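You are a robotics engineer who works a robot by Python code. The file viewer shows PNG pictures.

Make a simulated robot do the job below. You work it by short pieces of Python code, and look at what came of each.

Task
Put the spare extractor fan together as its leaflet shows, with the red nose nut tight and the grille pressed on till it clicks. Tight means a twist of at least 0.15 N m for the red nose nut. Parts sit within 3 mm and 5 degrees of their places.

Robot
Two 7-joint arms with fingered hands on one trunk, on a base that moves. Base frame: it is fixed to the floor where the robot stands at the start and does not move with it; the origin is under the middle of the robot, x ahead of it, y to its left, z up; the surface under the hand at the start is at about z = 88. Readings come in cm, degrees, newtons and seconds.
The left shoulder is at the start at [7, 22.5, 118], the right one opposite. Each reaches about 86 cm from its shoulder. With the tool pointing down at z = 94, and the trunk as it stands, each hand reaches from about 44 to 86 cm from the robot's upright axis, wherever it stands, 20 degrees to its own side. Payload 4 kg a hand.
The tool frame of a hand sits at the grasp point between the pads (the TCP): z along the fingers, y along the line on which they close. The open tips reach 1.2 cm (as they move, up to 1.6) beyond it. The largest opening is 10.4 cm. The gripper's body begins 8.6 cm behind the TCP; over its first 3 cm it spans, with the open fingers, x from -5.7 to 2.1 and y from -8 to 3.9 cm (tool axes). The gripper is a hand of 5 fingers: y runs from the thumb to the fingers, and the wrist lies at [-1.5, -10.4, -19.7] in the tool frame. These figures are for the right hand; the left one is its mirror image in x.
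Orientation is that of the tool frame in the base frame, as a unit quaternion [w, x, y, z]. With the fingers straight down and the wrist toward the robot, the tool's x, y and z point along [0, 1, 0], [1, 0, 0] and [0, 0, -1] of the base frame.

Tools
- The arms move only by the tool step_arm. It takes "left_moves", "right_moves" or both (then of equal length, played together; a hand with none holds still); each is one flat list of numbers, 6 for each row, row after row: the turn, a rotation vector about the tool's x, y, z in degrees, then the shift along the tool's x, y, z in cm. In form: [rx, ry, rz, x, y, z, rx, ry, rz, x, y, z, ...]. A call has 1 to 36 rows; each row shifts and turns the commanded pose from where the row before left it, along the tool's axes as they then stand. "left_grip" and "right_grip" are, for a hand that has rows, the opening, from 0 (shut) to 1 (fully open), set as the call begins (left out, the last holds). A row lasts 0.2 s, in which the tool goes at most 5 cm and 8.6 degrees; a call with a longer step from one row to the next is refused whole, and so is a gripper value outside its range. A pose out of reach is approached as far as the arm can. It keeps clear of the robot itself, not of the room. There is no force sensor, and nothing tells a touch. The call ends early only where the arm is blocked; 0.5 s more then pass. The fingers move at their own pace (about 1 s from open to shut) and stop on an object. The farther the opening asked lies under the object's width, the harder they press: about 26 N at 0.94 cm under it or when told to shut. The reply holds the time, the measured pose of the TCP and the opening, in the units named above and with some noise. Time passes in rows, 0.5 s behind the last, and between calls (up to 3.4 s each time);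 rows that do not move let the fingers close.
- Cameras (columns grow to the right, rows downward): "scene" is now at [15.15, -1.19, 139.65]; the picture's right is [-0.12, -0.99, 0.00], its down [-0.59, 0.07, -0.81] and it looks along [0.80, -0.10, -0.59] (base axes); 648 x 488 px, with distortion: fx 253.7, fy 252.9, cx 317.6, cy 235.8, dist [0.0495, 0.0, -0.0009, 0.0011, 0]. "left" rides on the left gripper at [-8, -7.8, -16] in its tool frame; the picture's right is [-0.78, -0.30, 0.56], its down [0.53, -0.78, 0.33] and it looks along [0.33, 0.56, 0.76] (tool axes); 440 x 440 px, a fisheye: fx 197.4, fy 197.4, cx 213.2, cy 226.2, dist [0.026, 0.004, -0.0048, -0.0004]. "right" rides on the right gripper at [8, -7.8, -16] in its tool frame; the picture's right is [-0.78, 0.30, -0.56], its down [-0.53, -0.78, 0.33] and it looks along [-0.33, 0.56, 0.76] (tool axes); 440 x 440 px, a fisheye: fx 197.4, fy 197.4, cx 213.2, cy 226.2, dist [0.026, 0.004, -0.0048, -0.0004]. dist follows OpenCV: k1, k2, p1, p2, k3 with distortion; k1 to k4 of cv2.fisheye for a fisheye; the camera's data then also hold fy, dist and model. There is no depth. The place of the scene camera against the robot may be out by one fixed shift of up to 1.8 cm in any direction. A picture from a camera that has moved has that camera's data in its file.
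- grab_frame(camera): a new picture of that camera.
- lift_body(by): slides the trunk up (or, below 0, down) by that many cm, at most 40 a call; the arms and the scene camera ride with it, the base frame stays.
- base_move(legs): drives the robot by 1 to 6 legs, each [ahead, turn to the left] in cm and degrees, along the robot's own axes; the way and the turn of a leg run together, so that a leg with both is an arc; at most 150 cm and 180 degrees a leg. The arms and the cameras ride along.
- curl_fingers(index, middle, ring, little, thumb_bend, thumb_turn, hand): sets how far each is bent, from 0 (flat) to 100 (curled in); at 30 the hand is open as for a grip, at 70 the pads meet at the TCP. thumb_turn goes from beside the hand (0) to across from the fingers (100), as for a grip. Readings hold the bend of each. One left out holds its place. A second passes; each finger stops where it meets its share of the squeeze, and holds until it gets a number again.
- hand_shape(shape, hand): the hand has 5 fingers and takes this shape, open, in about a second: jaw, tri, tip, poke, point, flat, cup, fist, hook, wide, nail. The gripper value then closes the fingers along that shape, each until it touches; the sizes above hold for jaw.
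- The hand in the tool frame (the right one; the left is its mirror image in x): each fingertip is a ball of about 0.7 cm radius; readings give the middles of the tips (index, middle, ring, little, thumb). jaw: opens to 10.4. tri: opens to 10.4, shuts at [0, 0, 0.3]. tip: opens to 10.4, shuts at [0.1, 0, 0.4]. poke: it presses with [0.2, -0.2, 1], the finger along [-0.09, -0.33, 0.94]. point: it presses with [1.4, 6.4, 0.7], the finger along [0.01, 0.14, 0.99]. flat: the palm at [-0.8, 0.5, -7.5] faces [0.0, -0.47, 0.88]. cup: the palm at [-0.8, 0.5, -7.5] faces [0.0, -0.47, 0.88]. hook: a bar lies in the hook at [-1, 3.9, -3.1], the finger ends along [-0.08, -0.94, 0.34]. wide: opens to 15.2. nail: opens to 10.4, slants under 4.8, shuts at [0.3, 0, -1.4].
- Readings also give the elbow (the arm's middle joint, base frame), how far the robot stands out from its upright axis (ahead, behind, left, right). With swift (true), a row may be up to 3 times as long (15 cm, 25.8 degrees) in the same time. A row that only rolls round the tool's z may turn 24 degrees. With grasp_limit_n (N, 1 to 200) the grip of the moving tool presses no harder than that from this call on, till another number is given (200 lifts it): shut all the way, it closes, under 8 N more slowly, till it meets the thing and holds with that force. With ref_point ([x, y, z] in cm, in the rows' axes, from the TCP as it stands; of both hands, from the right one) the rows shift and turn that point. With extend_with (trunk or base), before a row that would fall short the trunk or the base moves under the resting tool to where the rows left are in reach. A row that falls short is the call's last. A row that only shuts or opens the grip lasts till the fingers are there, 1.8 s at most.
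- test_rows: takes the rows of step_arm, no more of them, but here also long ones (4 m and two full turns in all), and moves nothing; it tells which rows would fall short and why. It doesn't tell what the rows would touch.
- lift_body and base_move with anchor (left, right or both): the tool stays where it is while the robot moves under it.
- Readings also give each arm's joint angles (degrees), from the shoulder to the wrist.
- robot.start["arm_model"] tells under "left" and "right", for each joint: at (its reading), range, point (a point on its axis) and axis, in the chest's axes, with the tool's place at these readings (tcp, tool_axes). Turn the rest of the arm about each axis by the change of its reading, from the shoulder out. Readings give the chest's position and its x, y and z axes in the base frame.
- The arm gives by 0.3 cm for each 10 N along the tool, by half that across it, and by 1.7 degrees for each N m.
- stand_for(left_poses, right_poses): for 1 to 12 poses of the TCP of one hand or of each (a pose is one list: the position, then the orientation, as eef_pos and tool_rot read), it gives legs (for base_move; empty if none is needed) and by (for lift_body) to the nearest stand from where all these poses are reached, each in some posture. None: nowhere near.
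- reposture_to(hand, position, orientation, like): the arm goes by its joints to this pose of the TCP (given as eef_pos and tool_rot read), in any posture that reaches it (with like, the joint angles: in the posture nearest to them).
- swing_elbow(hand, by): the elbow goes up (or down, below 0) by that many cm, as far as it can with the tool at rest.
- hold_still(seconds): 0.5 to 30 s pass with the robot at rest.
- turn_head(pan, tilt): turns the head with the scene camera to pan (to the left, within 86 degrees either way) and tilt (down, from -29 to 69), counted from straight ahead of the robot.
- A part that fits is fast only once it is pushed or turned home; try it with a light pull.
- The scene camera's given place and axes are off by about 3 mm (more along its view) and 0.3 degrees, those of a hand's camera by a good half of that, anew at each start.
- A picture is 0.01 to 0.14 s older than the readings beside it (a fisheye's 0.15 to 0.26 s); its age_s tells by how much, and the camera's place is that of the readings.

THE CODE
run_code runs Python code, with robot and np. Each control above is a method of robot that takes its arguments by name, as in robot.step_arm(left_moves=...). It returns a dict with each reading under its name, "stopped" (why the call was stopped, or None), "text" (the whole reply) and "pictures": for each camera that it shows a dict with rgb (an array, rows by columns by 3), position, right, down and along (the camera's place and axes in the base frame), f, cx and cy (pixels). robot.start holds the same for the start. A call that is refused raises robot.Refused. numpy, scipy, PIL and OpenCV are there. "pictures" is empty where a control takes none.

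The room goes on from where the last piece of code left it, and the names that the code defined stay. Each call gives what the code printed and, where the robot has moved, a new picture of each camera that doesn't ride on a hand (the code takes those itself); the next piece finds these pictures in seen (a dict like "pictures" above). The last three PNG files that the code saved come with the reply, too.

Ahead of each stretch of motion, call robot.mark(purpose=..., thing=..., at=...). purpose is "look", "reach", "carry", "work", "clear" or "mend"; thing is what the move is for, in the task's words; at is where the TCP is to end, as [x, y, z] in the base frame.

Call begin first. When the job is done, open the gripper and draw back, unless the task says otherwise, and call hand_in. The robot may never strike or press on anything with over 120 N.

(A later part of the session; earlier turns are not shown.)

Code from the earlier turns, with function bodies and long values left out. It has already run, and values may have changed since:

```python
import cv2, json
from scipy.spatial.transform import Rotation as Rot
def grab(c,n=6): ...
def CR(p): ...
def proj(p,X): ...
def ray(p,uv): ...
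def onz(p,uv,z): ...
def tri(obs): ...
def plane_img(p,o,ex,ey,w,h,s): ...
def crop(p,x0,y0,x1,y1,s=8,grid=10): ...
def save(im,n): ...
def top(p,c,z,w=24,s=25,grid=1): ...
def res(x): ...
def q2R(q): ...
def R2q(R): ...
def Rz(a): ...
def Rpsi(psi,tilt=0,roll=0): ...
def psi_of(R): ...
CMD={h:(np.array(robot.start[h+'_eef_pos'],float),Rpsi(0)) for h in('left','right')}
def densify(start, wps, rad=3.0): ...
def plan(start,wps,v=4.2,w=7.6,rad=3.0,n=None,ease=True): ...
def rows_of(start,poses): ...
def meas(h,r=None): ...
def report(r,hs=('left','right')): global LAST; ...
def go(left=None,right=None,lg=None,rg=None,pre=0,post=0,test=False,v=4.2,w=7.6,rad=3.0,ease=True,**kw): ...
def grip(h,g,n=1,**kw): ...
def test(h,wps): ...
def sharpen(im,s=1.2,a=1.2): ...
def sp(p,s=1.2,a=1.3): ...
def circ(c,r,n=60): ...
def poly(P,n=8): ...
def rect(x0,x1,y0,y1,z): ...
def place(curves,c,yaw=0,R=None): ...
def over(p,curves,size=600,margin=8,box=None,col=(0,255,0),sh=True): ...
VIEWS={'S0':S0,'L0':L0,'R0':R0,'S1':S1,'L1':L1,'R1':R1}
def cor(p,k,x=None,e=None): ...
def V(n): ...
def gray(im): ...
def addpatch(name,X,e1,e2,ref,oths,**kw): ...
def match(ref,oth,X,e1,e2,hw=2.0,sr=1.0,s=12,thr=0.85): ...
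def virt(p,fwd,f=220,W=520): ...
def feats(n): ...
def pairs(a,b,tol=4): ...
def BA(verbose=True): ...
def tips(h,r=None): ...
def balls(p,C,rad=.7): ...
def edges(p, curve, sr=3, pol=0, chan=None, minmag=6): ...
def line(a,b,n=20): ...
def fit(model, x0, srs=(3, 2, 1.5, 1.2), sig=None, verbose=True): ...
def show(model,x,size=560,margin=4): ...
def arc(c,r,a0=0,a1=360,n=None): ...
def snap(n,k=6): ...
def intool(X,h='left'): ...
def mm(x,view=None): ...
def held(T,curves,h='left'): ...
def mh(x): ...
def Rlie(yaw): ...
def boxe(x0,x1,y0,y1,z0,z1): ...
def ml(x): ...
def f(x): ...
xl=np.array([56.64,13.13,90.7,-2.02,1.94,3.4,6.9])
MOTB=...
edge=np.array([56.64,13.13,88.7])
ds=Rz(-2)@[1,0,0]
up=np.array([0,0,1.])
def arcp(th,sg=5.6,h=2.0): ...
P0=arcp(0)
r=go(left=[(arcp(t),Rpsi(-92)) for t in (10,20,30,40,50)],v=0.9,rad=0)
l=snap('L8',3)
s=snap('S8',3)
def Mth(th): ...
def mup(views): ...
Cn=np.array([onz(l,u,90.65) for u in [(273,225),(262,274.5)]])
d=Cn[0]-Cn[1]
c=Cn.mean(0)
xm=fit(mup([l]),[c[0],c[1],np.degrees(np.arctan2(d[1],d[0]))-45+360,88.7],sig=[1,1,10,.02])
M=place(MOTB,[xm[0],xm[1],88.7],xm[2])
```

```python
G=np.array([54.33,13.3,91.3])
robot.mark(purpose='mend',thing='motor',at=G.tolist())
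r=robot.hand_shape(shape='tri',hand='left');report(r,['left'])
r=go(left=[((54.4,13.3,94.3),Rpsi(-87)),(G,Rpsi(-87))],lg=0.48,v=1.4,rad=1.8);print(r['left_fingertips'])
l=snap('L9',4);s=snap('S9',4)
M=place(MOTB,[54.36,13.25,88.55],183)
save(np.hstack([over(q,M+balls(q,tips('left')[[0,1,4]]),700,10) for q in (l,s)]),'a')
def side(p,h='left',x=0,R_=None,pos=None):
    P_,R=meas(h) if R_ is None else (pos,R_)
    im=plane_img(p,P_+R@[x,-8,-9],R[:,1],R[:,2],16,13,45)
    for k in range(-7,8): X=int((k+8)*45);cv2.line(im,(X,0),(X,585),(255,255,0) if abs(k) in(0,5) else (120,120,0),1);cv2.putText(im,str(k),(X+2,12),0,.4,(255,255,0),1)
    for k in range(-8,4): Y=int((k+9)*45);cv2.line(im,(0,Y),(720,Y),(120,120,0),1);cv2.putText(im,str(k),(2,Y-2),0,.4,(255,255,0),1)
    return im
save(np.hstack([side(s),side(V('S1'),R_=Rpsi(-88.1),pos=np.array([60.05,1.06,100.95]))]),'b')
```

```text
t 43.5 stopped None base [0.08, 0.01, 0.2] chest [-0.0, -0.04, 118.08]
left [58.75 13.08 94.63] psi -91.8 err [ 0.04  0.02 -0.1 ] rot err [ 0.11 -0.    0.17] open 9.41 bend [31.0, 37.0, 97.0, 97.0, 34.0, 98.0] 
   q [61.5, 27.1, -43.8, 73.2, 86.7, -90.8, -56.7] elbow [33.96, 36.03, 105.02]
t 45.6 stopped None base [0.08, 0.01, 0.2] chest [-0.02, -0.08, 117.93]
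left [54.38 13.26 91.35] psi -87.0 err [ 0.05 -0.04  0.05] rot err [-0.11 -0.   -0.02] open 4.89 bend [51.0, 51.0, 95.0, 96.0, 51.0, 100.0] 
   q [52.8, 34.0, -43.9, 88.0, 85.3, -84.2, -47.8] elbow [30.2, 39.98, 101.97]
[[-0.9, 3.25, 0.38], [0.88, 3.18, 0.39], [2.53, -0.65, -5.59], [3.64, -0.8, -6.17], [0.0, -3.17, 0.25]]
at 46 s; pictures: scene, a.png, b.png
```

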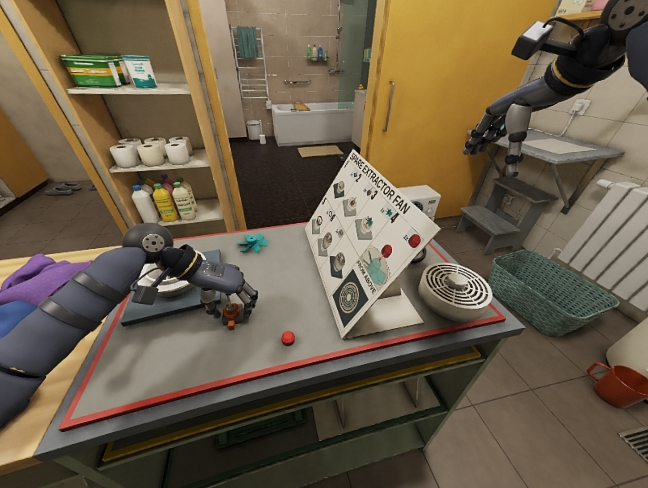

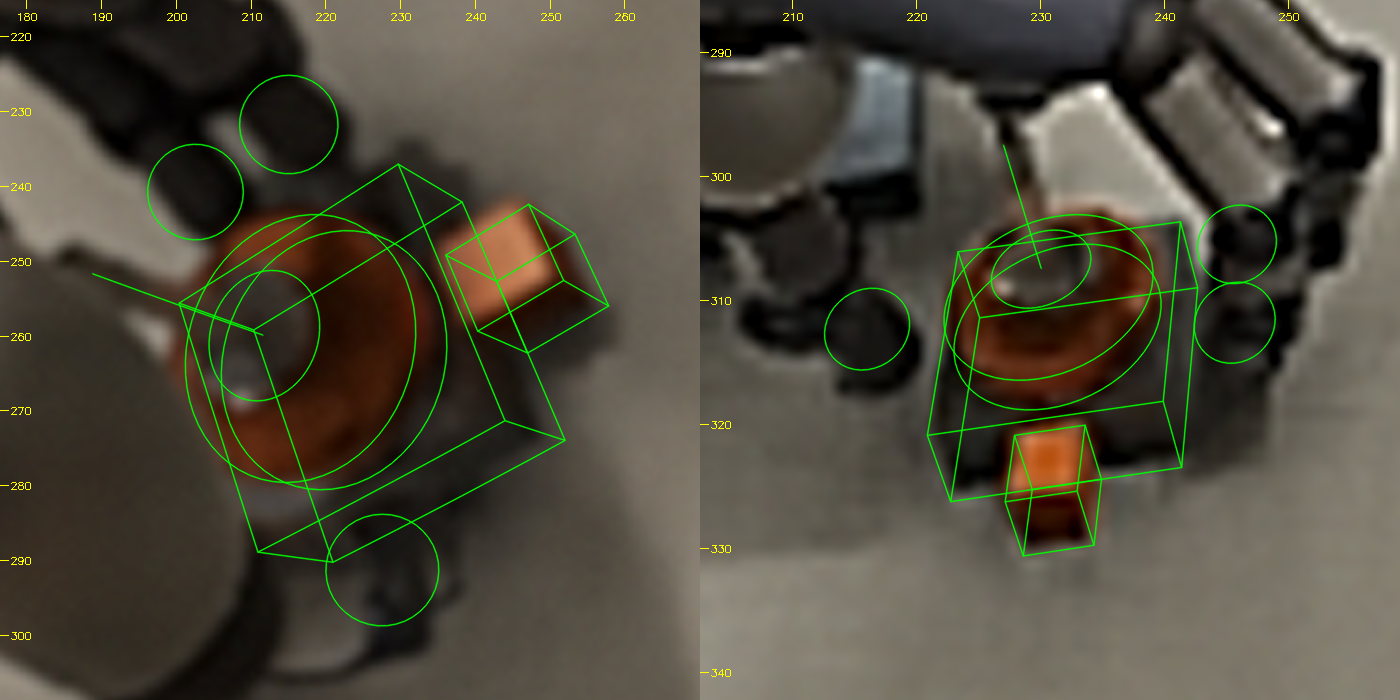

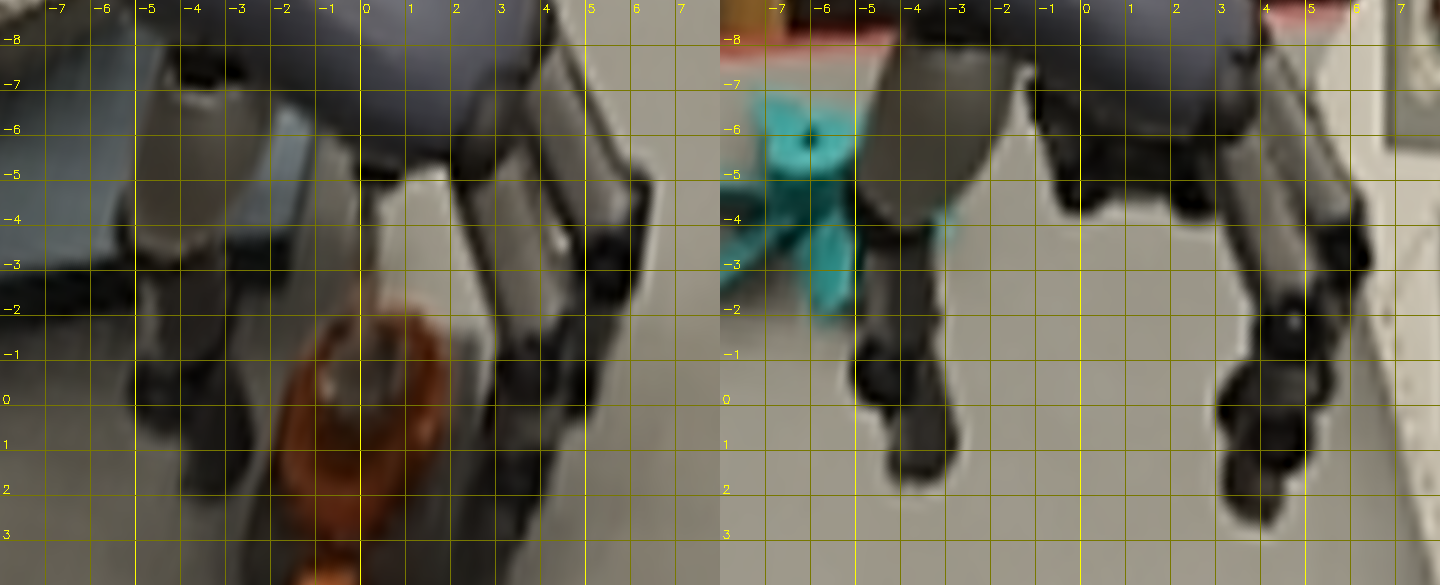

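```python
robot.mark(purpose='mend',thing='motor',at=G.tolist())
r=grip('left',0,grasp_limit_n=7.5);print(r['left_fingertips'])
l=snap('L10',4);s=snap('S10',4)
p0,R0_=meas('left');MT=(R0_.T@(np.array([54.36,13.25,88.55])-p0),R0_.T@Rz(183));print(MT[0])
save(np.hstack([over(q,M+balls(q,tips('left')[[0,1,4]]),700,10) for q in (l,s)]),'a')
r=go(left=[(G+[0,0,1.5],Rpsi(-87))],v=0.8);print(r['left_fingertips'])
l=snap('L11',4);s=snap('S11',4)
save(np.hstack([over(q,held(MT,MOTB),700,10) for q in (l,s)]),'b')
save(np.hstack([side(s),side(s,x=0.9)]),'c')
```

```text
t 46.9 stopped None base [0.08, 0.01, 0.2] chest [-0.03, -0.09, 117.93]
left [54.37 13.24 91.37] psi -87.0 err [ 0.04 -0.06  0.07] rot err [-0.11 -0.   -0.02] open 3.49 bend [57.0, 56.0, 98.0, 99.0, 56.0, 100.0] 
   q [52.8, 34.0, -43.9, 88.0, 85.4, -84.2, -47.8] elbow [30.2, 39.98, 101.97]
[[-0.77, 2.32, 0.45], [0.91, 2.53, 0.41], [2.51, -0.71, -5.9], [3.57, -0.83, -6.58], [-0.01, -2.55, 0.28]]
[-0.01 -0.02  2.82]
t 47.8 stopped None base [0.08, 0.01, 0.2] chest [-0.0, -0.08, 117.93]
left [54.42 13.31 92.86] psi -86.9 err [0.09 0.01 0.06] rot err [-0.11 -0.    0.09] open 3.36 bend [57.0, 57.0, 100.0, 100.0, 56.0, 100.0] 
   q [54.2, 34.1, -43.4, 88.4, 86.0, -85.6, -46.7] elbow [30.5, 39.87, 102.44]
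[[-0.78, 2.36, 0.45], [0.81, 2.45, 0.37], [2.47, -0.61, -6.49], [3.62, -0.58, -7.08], [0.02, -2.72, 0.3]]
at 48 s; pictures: scene, a.png, b.png, c.png
```

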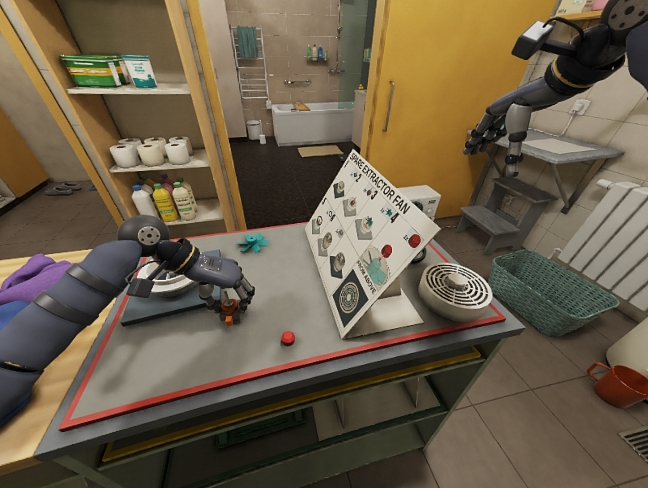

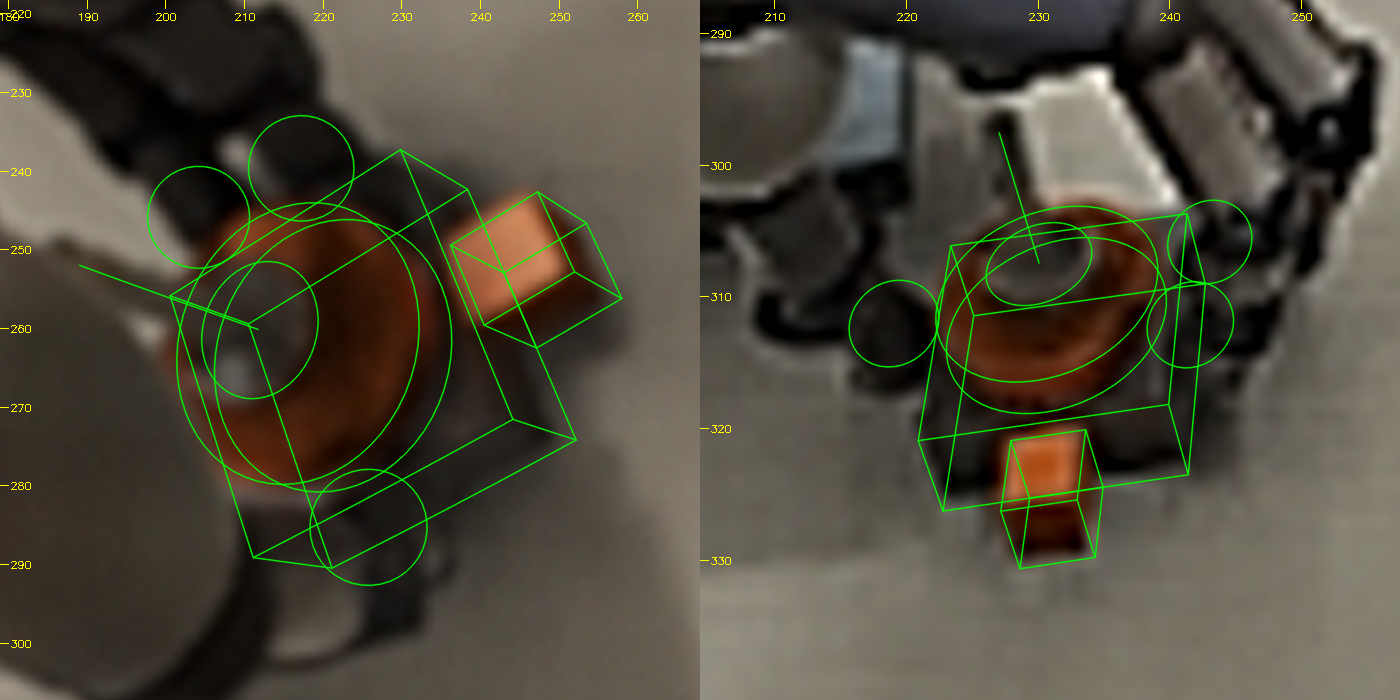

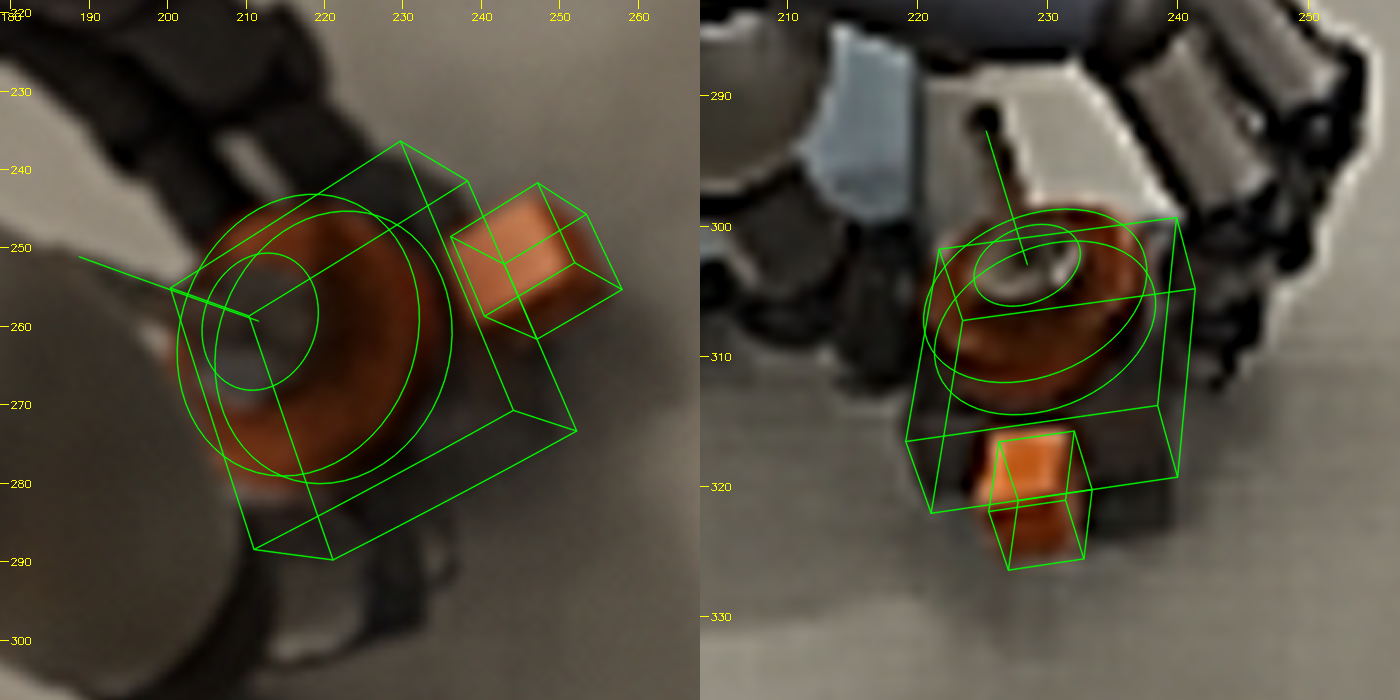

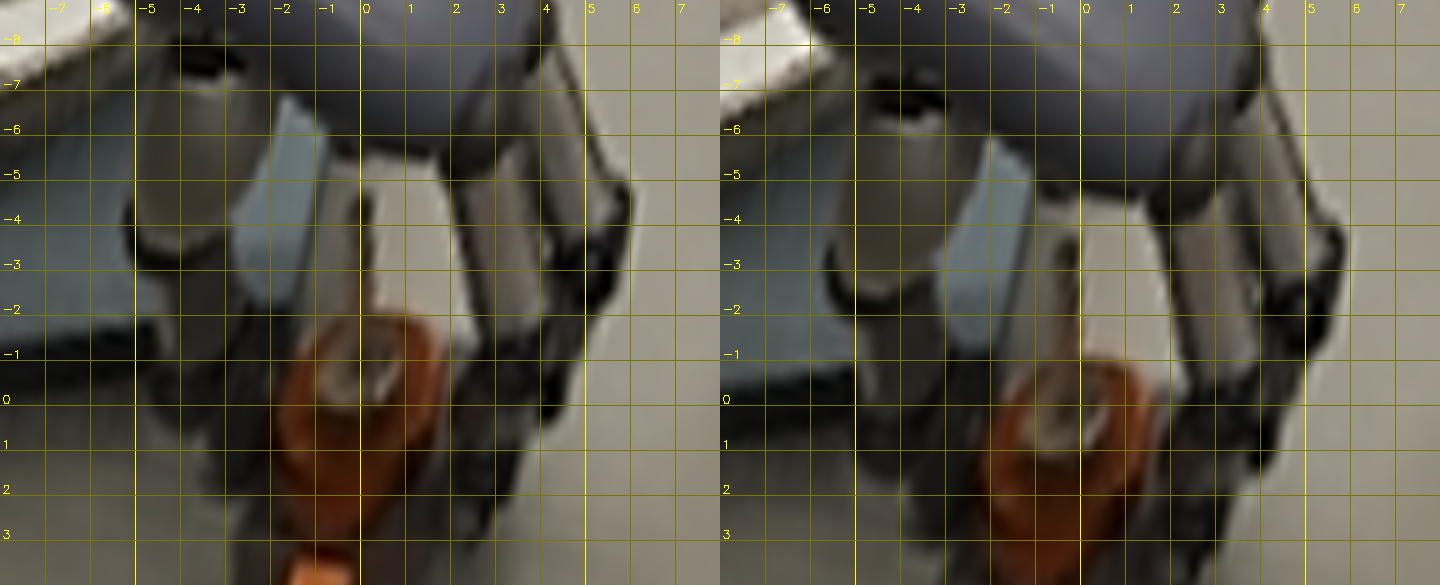

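```python
HC=np.array([66.57,28.47,90.15]);HY=11.1
robot.mark(purpose='carry',thing='motor',at=[66.57,28.47,99.3])
r=go(left=[((56,15.5,99.8),Rpsi(-66)),((66.57,28.47,99.6),Rpsi(HY))],v=2.2,w=6,rad=4);print(r['left_fingertips'])
l=snap('L12',6);s=snap('S12',6)
def SOCK(h=0.9,a=2.05,b=2.45):
    return [rect(-a,a,-a,a,0),rect(-a,a,-a,a,h),rect(-b,b,-b,b,h),rect(.68,1.05,-3.7,-2.4,h),rect(-1.05,-.68,-3.7,-2.4,h)]
save(np.hstack([over(q,held(MT,MOTB),700,14) for q in (l,s)]),'a')
save(crop(sp(l),170,200,310,340,8,10),'b')
```

```text
t 52.0 stopped None base [0.08, 0.01, 0.2] chest [-0.0, -0.06, 117.97]
left [66.68 28.6  99.69] psi 11.0 err [0.11 0.13 0.09] rot err [-0.16 -0.02 -0.07] open 3.35 bend [57.0, 57.0, 100.0, 100.0, 56.0, 100.0] 
   q [61.9, 38.3, -42.3, 86.5, 39.3, -87.3, 38.8] elbow [31.26, 41.98, 106.75]
[[-0.78, 2.36, 0.45], [0.81, 2.45, 0.37], [2.48, -0.35, -6.53], [3.71, -0.58, -7.15], [0.02, -2.72, 0.3]]
at 52 s; pictures: scene, a.png, b.png
```

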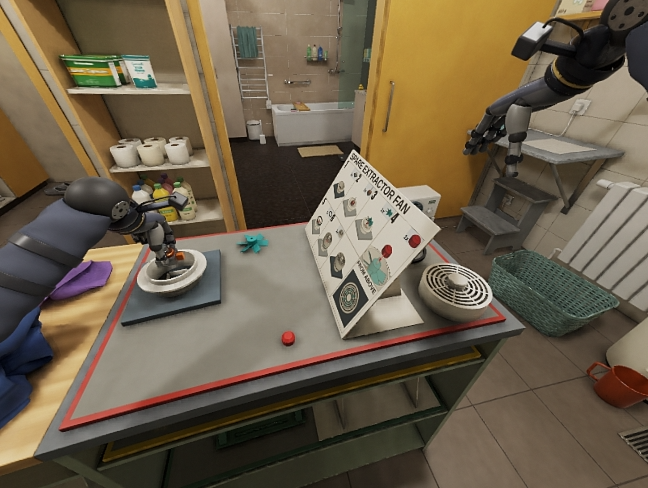

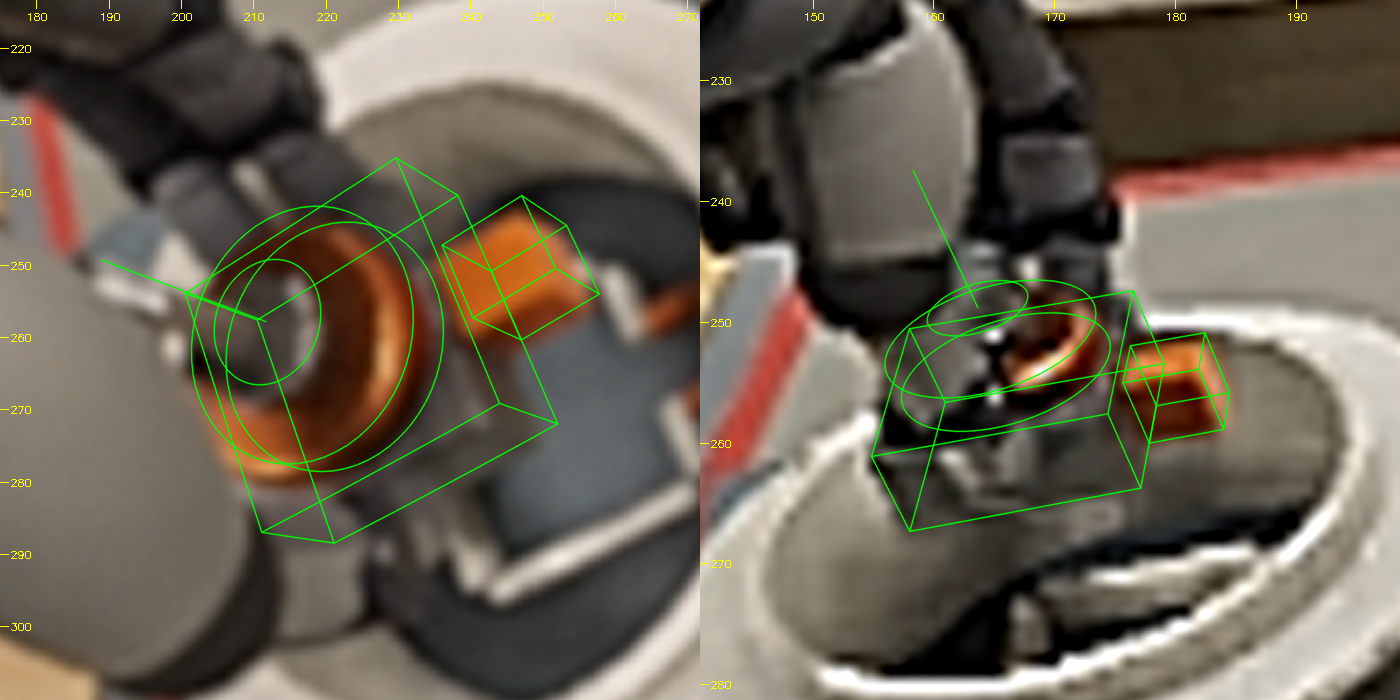

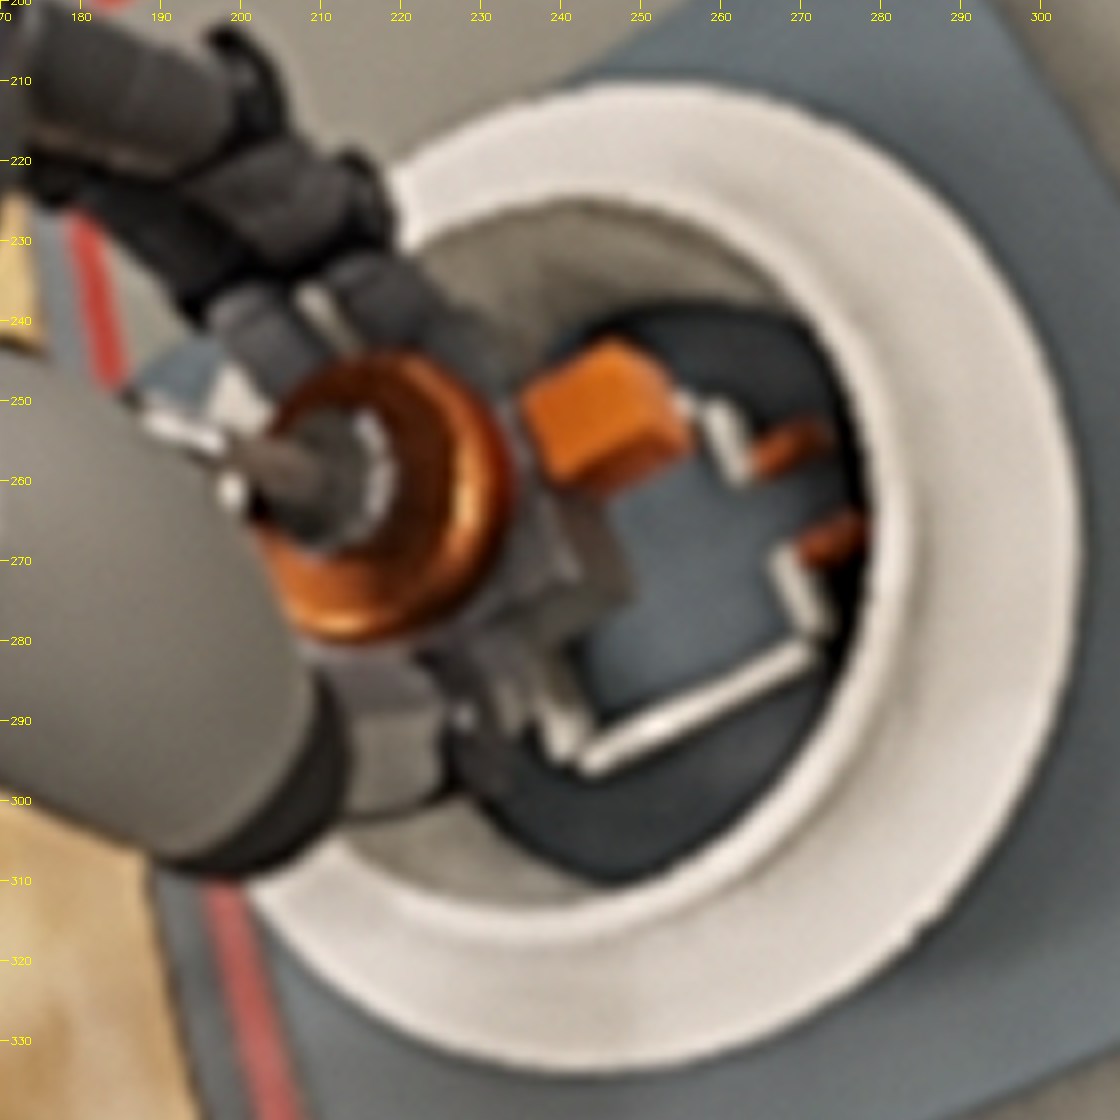

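```python
import time
p,R=meas('left');q=VIEWS['L12'];print(R.T@(q['position']-p),(CR(q)@R).round(4))
from scipy.ndimage import gaussian_filter
def rays(p,U,Vv):
    x=(U-p['cx'])/p['f'];y=(Vv-p['cy'])/p['fy'];d=p['dist']
    if p['model']=='fisheye':
        td=np.hypot(x,y)+1e-12;th=td.copy()
        for i in range(8): th=td/(1+d[0]*th**2+d[1]*th**4+d[2]*th**6+d[3]*th**8)
        v=np.stack([x/td*np.sin(th),y/td*np.sin(th),np.cos(th)],-1)
    else:
        a,b=x.copy(),y.copy()
        for i in range(12):
            r2=a*a+b*b;k=1+d[0]*r2
            a,b=(x-2*d[2]*a*b-d[3]*(r2+2*a*a))/k,(y-d[2]*(r2+2*b*b)-2*d[3]*a*b)/k
        v=np.stack([a,b,np.ones_like(a)],-1);v/=np.linalg.norm(v,axis=-1,keepdims=True)
    return (v@CR(p)).astype(np.float32)
def cast(o,D,bodies):
    T=np.full(len(D),1e6,np.float32);ID=np.zeros(len(D),np.int32);k=1
    for c,R,prims in bodies:
        oo=(R.T@(o-np.array(c))).astype(np.float32);d=D@R.astype(np.float32);inv=1/(d+1e-12)
        for pr in prims:
            if pr[0]=='box':
                lo=np.array(pr[1][0::2],np.float32);hi=np.array(pr[1][1::2],np.float32)
                a=(lo-oo)*inv;b=(hi-oo)*inv;tn=np.minimum(a,b);tf=np.maximum(a,b).min(1);t=tn.max(1)
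                m=(t<tf)&(t<T)&(t>0);T[m]=t[m];ID[m]=k+tn[m].argmax(1);k+=3
            else:
                ri,ro,z0,z1=pr[1];A=d[:,0]**2+d[:,1]**2;B=oo[0]*d[:,0]+oo[1]*d[:,1];C=oo[0]**2+oo[1]**2
                t=(z1-oo[2])*inv[:,2];r2=C+2*B*t+A*t*t;m=(r2<ro*ro)&(r2>=ri*ri)&(t<T)&(t>0);T[m]=t[m];ID[m]=k
                for j,(rr,sg) in enumerate(((ro,-1),(ri,1))):
                    if rr<=0:continue
                    ds=B*B-A*(C-rr*rr);t=(-B+sg*np.sqrt(np.maximum(ds,0)))/A;z=oo[2]+t*d[:,2]
                    m=(ds>0)&(z>z0)&(z<z1)&(t<T)&(t>0);T[m]=t[m];ID[m]=k+1+j
                k+=3
    return ID,k
class RV:
    def __init__(s,p,box,excl=(),sig=None,ss=3,order=1):
        s.p=p;x0,y0,x1,y1=[int(round(b)) for b in box];s.box=(x0,y0,x1,y1);s.ss=ss;s.order=order
        s.h,s.w=y1-y0,x1-x0
        U,W=np.meshgrid(x0+(np.arange(s.w*ss)+.5)/ss-.5,y0+(np.arange(s.h*ss)+.5)/ss-.5)
        rs=np.random.RandomState(0);U=U+(rs.rand(*U.shape)-.5)/ss;W=W+(rs.rand(*U.shape)-.5)/ss
        s.D=rays(p,U,W).reshape(-1,3);s.I=p['rgb'][y0:y1,x0:x1].astype(np.float32)
        s.sig=sig or (0.5 if p['model']!='fisheye' else 1.15)
        m=np.ones((s.h,s.w),np.uint8);m[:2]=0;m[-2:]=0;m[:,:2]=0;m[:,-2:]=0
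        for e in excl: cv2.fillPoly(m,[np.round(np.array(e)-[x0,y0]).astype(np.int32)],0)
        s.m=m.astype(bool);s.Y=(s.I/255)**1.0
    def cover(s,bodies,ids=None):
        ID,k=cast(s.p['position'],s.D,bodies);ID=ID.reshape(s.h*s.ss,s.w*s.ss);s.ID=ID
        if ids is None: ids=np.unique(ID)
        pix=(np.arange(s.h*s.ss)[:,None]//s.ss*s.w+np.arange(s.w*s.ss)[None]//s.ss)
        C=np.bincount((ID*s.h*s.w+pix).ravel(),minlength=k*s.h*s.w).reshape(k,s.h,s.w)[ids].astype(np.float32)/s.ss**2
        return ids,np.array([cv2.GaussianBlur(c,(0,0),s.sig) for c in C])
    def shade(s,bodies,sm=3.5):
        # smooth colour field of each face, by weighted local least squares
        s.ids,C=s.cover(bodies);w=s.m.astype(np.float32)
        A=C[:,s.m].T;col=np.linalg.solve(A.T@A+1e-3*np.eye(len(C)),A.T@s.Y[s.m]+1e-3*s.Y[s.m].mean(0))
        F=np.clip(col,0,1)[:,None,None,:]*np.ones((1,s.h,s.w,1),np.float32)
        for it in range(6):
            E=(s.Y-(C[...,None]*F).sum(0))
            for i in range(len(C)):
                ww=C[i]**3*w;F[i]+=cv2.GaussianBlur(E*ww[...,None],(0,0),sm)/(cv2.GaussianBlur(ww,(0,0),sm)[...,None]+2e-3)*.8
        s.F=F.astype(np.float32);s.Fbg=(C[...,None]*F).sum(0);return s.Fbg
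    def render(s,bodies):
        _,C=s.cover(bodies,s.ids);return (C[...,None]*s.F).sum(0)+(1-C.sum(0))[...,None]*s.Fbg
    def pic(s,bodies,size=600):
        im=s.shade(bodies);k=size/max(s.w,s.h)
        big=lambda a:cv2.resize(np.clip(a*255,0,255).astype(np.uint8),(int(s.w*k),int(s.h*k)),interpolation=cv2.INTER_CUBIC)
        a=big(s.Y**.7*(.45+.55*s.m[...,None]));x0,y0=s.box[:2]
        U,W=np.meshgrid(x0+(np.arange(a.shape[1])+.5)/k-.5,y0+(np.arange(a.shape[0])+.5)/k-.5)
        ID=cast(s.p['position'],rays(s.p,U,W).reshape(-1,3),bodies)[0].reshape(U.shape)
        e=np.zeros(U.shape,bool);e[1:]|=ID[1:]!=ID[:-1];e[:,1:]|=ID[:,1:]!=ID[:,:-1];a[e]=(0,255,0)
        o=np.zeros((size,size,3),np.uint8);o[:a.shape[0],:a.shape[1]]=a;return o
def rfit(rvs,scene,x0,step,sig,iters=8,verbose=True,sm=3.5):
    # scene(x,i)->bodies for view i
    x=np.array(x0,float);x0=x.copy();step=np.array(step,float);sig=np.array(sig,float);act=[j for j in range(len(x)) if step[j]>0]
    for it in range(iters):
        H=np.diag(1/sig[act]**2);g=((x0-x)/sig**2)[act];tot=0
        for i,v in enumerate(rvs):
            b=scene(x,i);r=(v.Y-v.shade(b,sm))[v.m];n=np.linalg.norm(r,axis=1);w=np.repeat(1/(1+(n/.08)**2),3)/(.05**2*12);r=r.ravel();tot+=np.mean(n)
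            J=np.zeros((len(r),len(act)),np.float32);key=repr(b)
            for a,j in enumerate(act):
                e=np.zeros(len(x));e[j]=step[j];bp=scene(x+e,i)
                if repr(bp)==key:continue
                J[:,a]=((v.render(bp)-v.render(scene(x-e,i)))[v.m]).ravel()/(2*step[j])
            H+=J.T@(J*w[:,None]);g+=J.T@(r*w)
        dx=np.linalg.solve(H,g)*1.4;dx=np.clip(dx,-3*step[act],3*step[act]);x[act]+=dx
        if np.abs(dx/step[act]).max()<.12:break
    sd=np.zeros(len(x));sd[act]=np.sqrt(np.diag(np.linalg.inv(H)))
    if verbose:print('it',it,'res %.4f'%(tot/len(rvs)),np.round(x,2).tolist(),'\n  sd',np.round(sd,2).tolist())
    return x
def bbox(p,curves,m=5):
    u=np.vstack([proj(p,k) for k in curves]);return (*(u.min(0)-m),*(u.max(0)+m))
def motor_pr(d):
    hw,hb,kx,kw,kh,rc,zc,rk,zk,L=d
    return [('box',(-hw,hw,-hw,hw,0,hb)),('box',(hw,kx,-kw,kw,0,kh)),('cyl',(0,rc,hb,zc)),('cyl',(0,rk,zc,zk)),('cyl',(0,.25,zk,L-1.1)),('cyl',(0,.25,L-1.1,L))]
vv={n:V(n) for n in VIEWS}
Ma=place(MOTB,[53.37,3.8,88.55],201.2);Mb=place(MOTB,[54.36,13.25,88.55],183);Ml=place(MOTB,xl[:3],R=Rlie(-2))
rvs=[RV(vv['L2'],bbox(vv['L2'],Ma,3),[[(318,190),(340,190),(340,228),(318,228)]]),RV(vv['S2'],bbox(vv['S2'],Ma,3),[[(278,329),(300,329),(300,350),(278,350)]]),RV(vv['L8'],bbox(vv['L8'],Mb,4)),RV(vv['S8'],bbox(vv['S8'],Mb,2),[[(200,280),(221,280),(221,305),(200,305)]]),RV(vv['L6'],bbox(vv['L6'],Ml,4)),RV(vv['S6'],bbox(vv['S6'],Ml,2.5))]
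def sc(x,i):
    P_=motor_pr(x[:10]);zt=x[10]
    if i<2:return [([x[11],x[12],zt],Rz(x[13]),P_)]
    if i<4:return [([x[14],x[15],zt],Rz(x[16]),P_)]
    return [([x[17],x[18],zt+x[0]],Rlie(x[19]),P_)]
t=time.time()
xM=rfit(rvs,sc,[2,1.95,3.35,.6,1.6,1.8,2.8,.85,3.5,6.9,88.6,53.37,3.8,201.2,54.36,13.25,183,56.64,13.13,-2],[.05]*13+[1,.05,.05,1,.05,.05,1],[.3]*13+[5,.3,.3,5,.3,.3,5]);print(time.time()-t)
save(np.vstack([np.hstack([rvs[i].pic(sc(xM,i),480) for i in ii]) for ii in((0,2,4),(1,3,5))]),'a')
```

```text
[ -8.    -8.   -15.98] [[-0.78 -0.3   0.56]
 [ 0.54 -0.78  0.33]
 [ 0.33  0.56  0.76]]
it 6 res 0.0375 [1.99, 1.87, 3.37, 0.6, 1.5, 1.68, 2.7, 0.84, 3.39, 7.03, 88.67, 53.37, 3.7, 201.17, 54.36, 13.26, 182.31, 56.68, 13.15, -2.58] 
  sd [0.0, 0.02, 0.02, 0.01, 0.02, 0.0, 0.02, 0.01, 0.02, 0.02, 0.02, 0.0, 0.01, 0.2, 0.01, 0.01, 0.23, 0.01, 0.01, 0.25]
16.179017305374146
at 52 s; pictures: a.png
```

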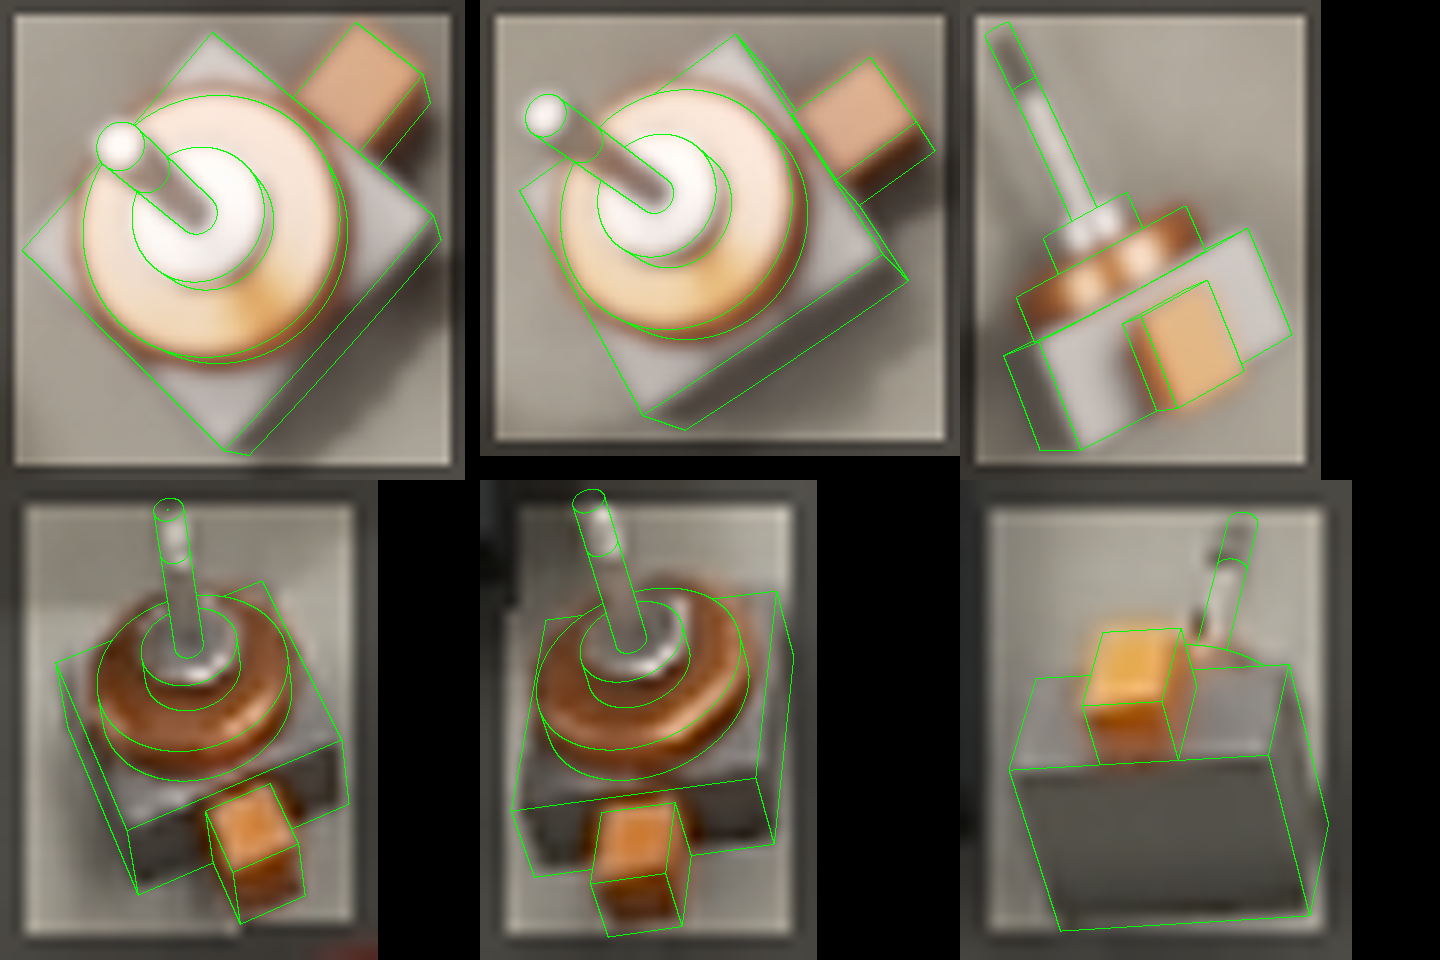

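```python
MD=[2,1.87,3.37,.6,1.5,1.72,2.7,.84,3.4,7.0];MP=motor_pr(MD);ZT=88.67
MOTB=boxe(-2,2,-2,2,0,1.87)+boxe(2,3.37,-.6,.6,0,1.5)+[circ([0,0,1.87],1.72),circ([0,0,2.7],1.72),circ([0,0,3.4],.85),line([0,0,3.4],[0,0,7])]
def hous_pr(d):
    a,t,h,g,ri,ro,hr,rf,hf,tf=d;b=a+t
    return [('box',(-10,10,-10,10,-1.3,0)),('box',(a,b,-a,a,0,h)),('box',(-b,-a,-a,a,0,h)),('box',(-a,a,a,b,0,h)),('box',(g,a,-b,-a,0,h)),('box',(-a,-g,-b,-a,0,h)),
      ('box',(g,g+t,-3.75,-b,0,h)),('box',(-g-t,-g,-3.75,-b,0,h)),('cyl',(ri,ro,0,hr)),('cyl',(ro,rf,hf-tf,hf))]
H=place([circ([0,0,4],7.7),circ([0,0,5.5],5.5),circ([0,0,0],5.5)],HC,HY)
fing6=[(170,200),(200,218),(222,248),(230,256),(228,270),(212,280),(200,295),(170,295)]
hand12=[(170,200),(203,200),(222,222),(236,238),(250,240),(259,255),(252,277),(240,284),(236,300),(212,308),(195,314),(170,314)]
rvh=[RV(vv['L6'],bbox(vv['L6'],H,4),[fing6],ss=2),RV(vv['L12'],bbox(vv['L12'],H,4),[hand12],ss=2),RV(vv['S6'],bbox(vv['S6'],H,3),[[(120,230),(170,230),(170,247),(120,247)]]),RV(vv['L0'],bbox(vv['L0'],H,4)),RV(vv['R0'],(3,*bbox(vv['R0'],H,4)[1:]))]
def sch(x,i): return [([x[10],x[11],x[12]],Rz(x[13]),hous_pr(x[:10]))]
t=time.time()
xH=rfit(rvh,sch,[2.08,.4,.9,.68,5.18,5.55,5.45,7.6,4.1,.4,66.57,28.47,90.15,11.1],[.06]*13+[1],[.3]*13+[3],iters=7);print(time.time()-t)
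save(np.hstack([rvh[i].pic(sch(xH,i),750) for i in(0,1)]),'a');save(np.hstack([rvh[i].pic(sch(xH,i),520) for i in(2,3,4)]),'b')
```

```text
it 6 res 0.0289 [2.12, 0.43, 0.86, 0.67, 5.18, 5.61, 5.27, 7.59, 3.92, 0.41, 66.51, 28.46, 90.44, 10.56] 
  sd [0.01, 0.01, 0.02, 0.02, 0.0, 0.01, 0.02, 0.0, 0.02, 0.02, 0.0, 0.0, 0.02, 0.15]
75.89416480064392
at 52 s; pictures: a.png, b.png
```

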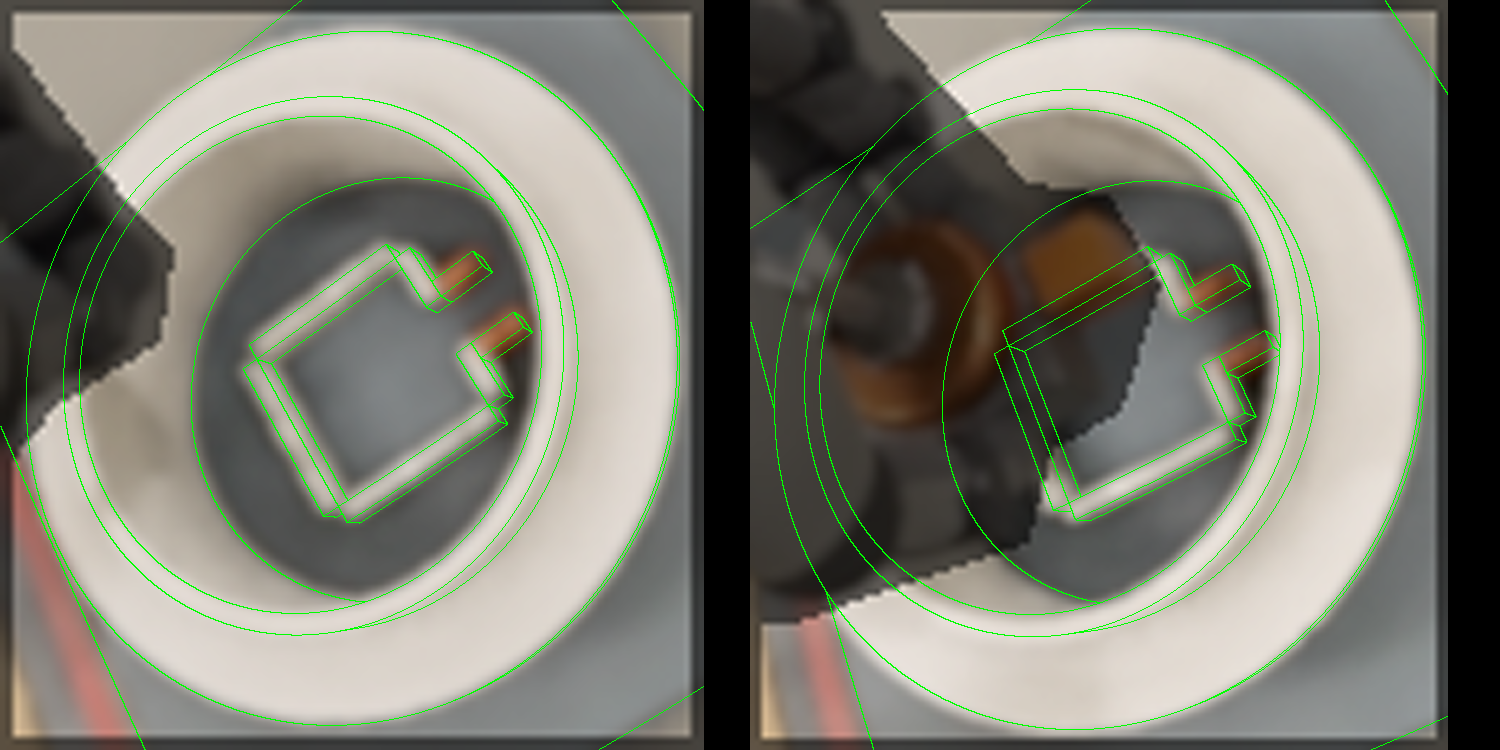

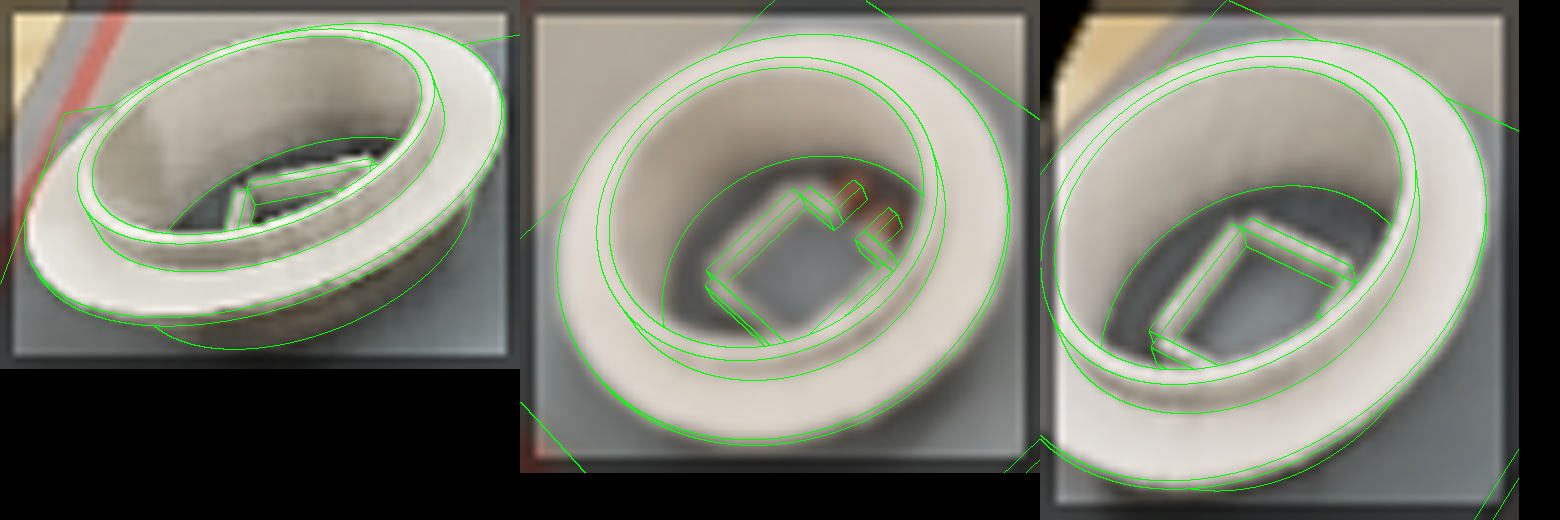

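```python
HP=hous_pr(xH[:10]);HC=xH[10:13].copy();HY=10.8
CAMT={'L':np.array([-7.97,-7.85,-15.97]),'R':np.array([7.97,-7.85,-15.97])}
CAMR={k:CR(VIEWS[k+'0'])@Rpsi(0) for k in 'LR'}
def toolpose(n):
    q=VIEWS[n];R=CR(q).T@CAMR[n[0]];return q['position']-R@CAMT[n[0]],R
def RV3(rv): return Rot.from_rotvec(rv,degrees=True).as_matrix()
pt,Rt=toolpose('L12');print(pt,psi_of(Rt),CMD['left'][0])
exL=[[(170,230),(170,290),(212,290),(211,284),(203,268),(199,260),(186,252),(184,245),(196,240),(204,252),(210,246),(218,243),(226,245),(229,240),(232,230)],[(205,281),(222,280),(232,277),(238,283),(238,300),(205,300)]]
exS=[[(150,235),(178,235),(177,248),(173,247),(166,248),(166,256),(169,260),(168,266),(160,266),(157,259),(150,258)]]
rvm=[RV(vv['L12'],(182,234,264,288),exL),RV(vv['S12'],(152,242,190,271),exS,ss=4)]
def scm(x,i): 
    R=RV3([x[3],x[4],0])@Rz(x[5]);return [(np.array(x[:3])-R@[0,0,2.0],R,MP),(HC,Rz(HY),HP)]
x12=rfit(rvm,scm,[66.45,28.5,98.85,0,0,281],[.05]*3+[1.2]*3,[.3,.3,.2,3,3,3],iters=10)
R=RV3([x12[3],x12[4],0])@Rz(x12[5]);print('bottom',x12[:3]-R@[0,0,2])
save(np.hstack([rvm[i].pic(scm(x12,i),750) for i in(0,1)]),'a')
```

```text
[66.56 28.54 99.71] 10.929227888813136 [66.57 28.47 99.6 ]
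it 9 res 0.0409 [66.45, 28.67, 98.99, -0.16, -1.06, 280.9] 
  sd [0.02, 0.02, 0.04, 0.43, 0.39, 0.44]
bottom [66.49 28.66 96.99]
at 52 s; pictures: a.png
```

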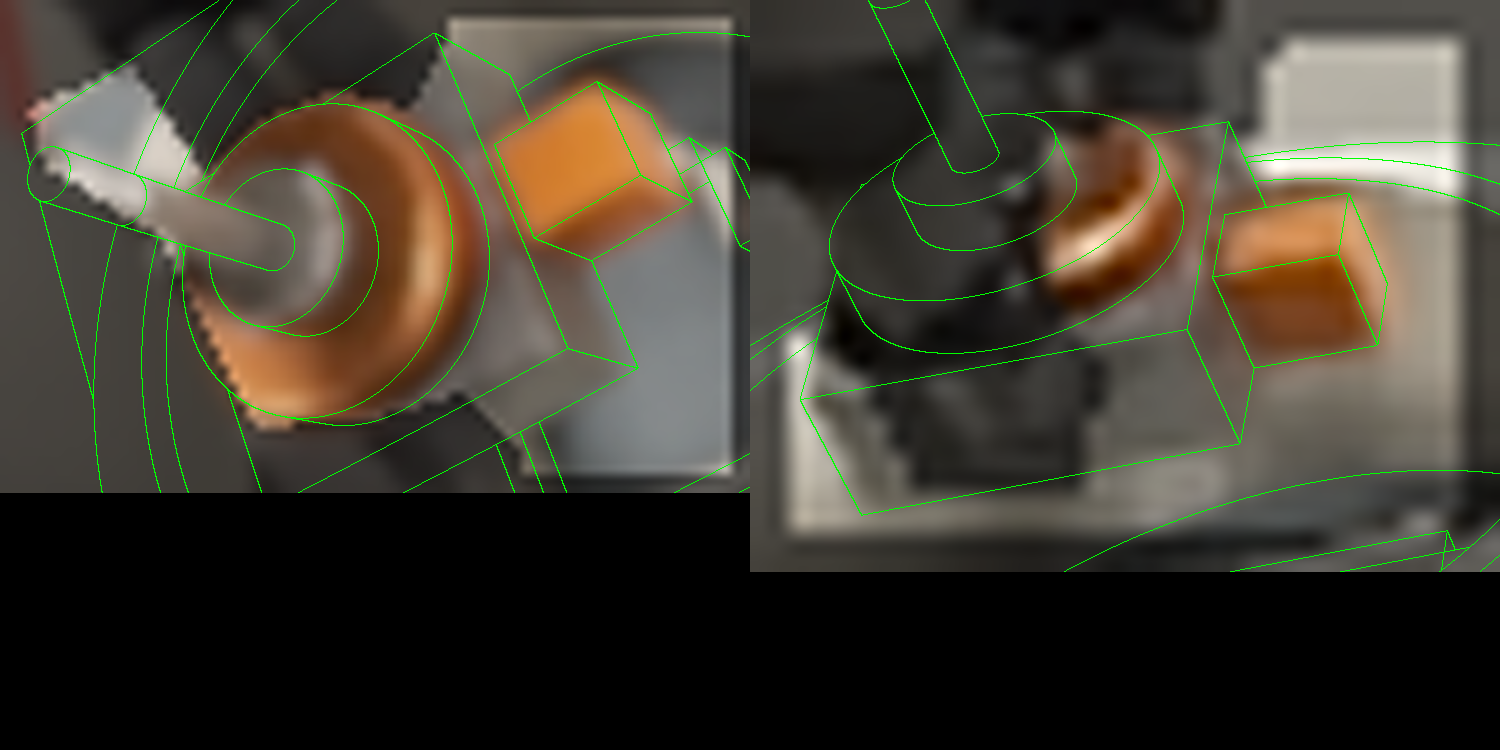

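```python
Rm=RV3([x12[3],x12[4],0])@Rz(x12[5]);MT=(Rt.T@(x12[:3]-Rm@[0,0,2]-pt),Rt.T@Rm);print(MT[0])
tg=CMD['left'][0]+[0.02,-0.2,-5.45]
robot.mark(purpose='carry',thing='motor',at=tg.round(1).tolist())
r=go(left=[(tg,Rpsi(HY+.3))],v=1.2);print(r['left_fingertips'])
l=snap('L13',6);s=snap('S13',6)
pt,Rt=toolpose('L13');print(pt,psi_of(Rt),'motor bottom',pt+Rt@MT[0])
B=[(pt+Rt@MT[0],Rt@MT[1],MP),(HC,Rz(HY),HP)]
save(np.hstack([RV(l,(170,205,290,325),ss=2).pic(B,800),RV(s,(135,235,210,300)).pic(B,800)]),'a')
```

```text
[ 0.13 -0.06  2.71]
t 53.4 stopped None base [0.08, 0.01, 0.2] chest [-0.11, -0.05, 118.03]
left [66.56 28.21 94.3 ] psi 11.0 err [-0.03 -0.06  0.15] rot err [-0.06 -0.25 -0.14] open 3.3 bend [57.0, 57.0, 100.0, 100.0, 56.0, 100.0] 
   q [56.1, 38.2, -43.2, 86.3, 36.1, -81.4, 40.4] elbow [30.14, 41.6, 104.48]
[[-0.78, 2.36, 0.45], [0.81, 2.45, 0.37], [2.48, -0.35, -6.53], [3.71, -0.58, -7.15], [0.02, -2.72, 0.3]]
[66.69 28.22 94.33] 10.970217737784258 motor bottom [66.63 28.34 91.62]
at 53 s; pictures: scene, a.png
```

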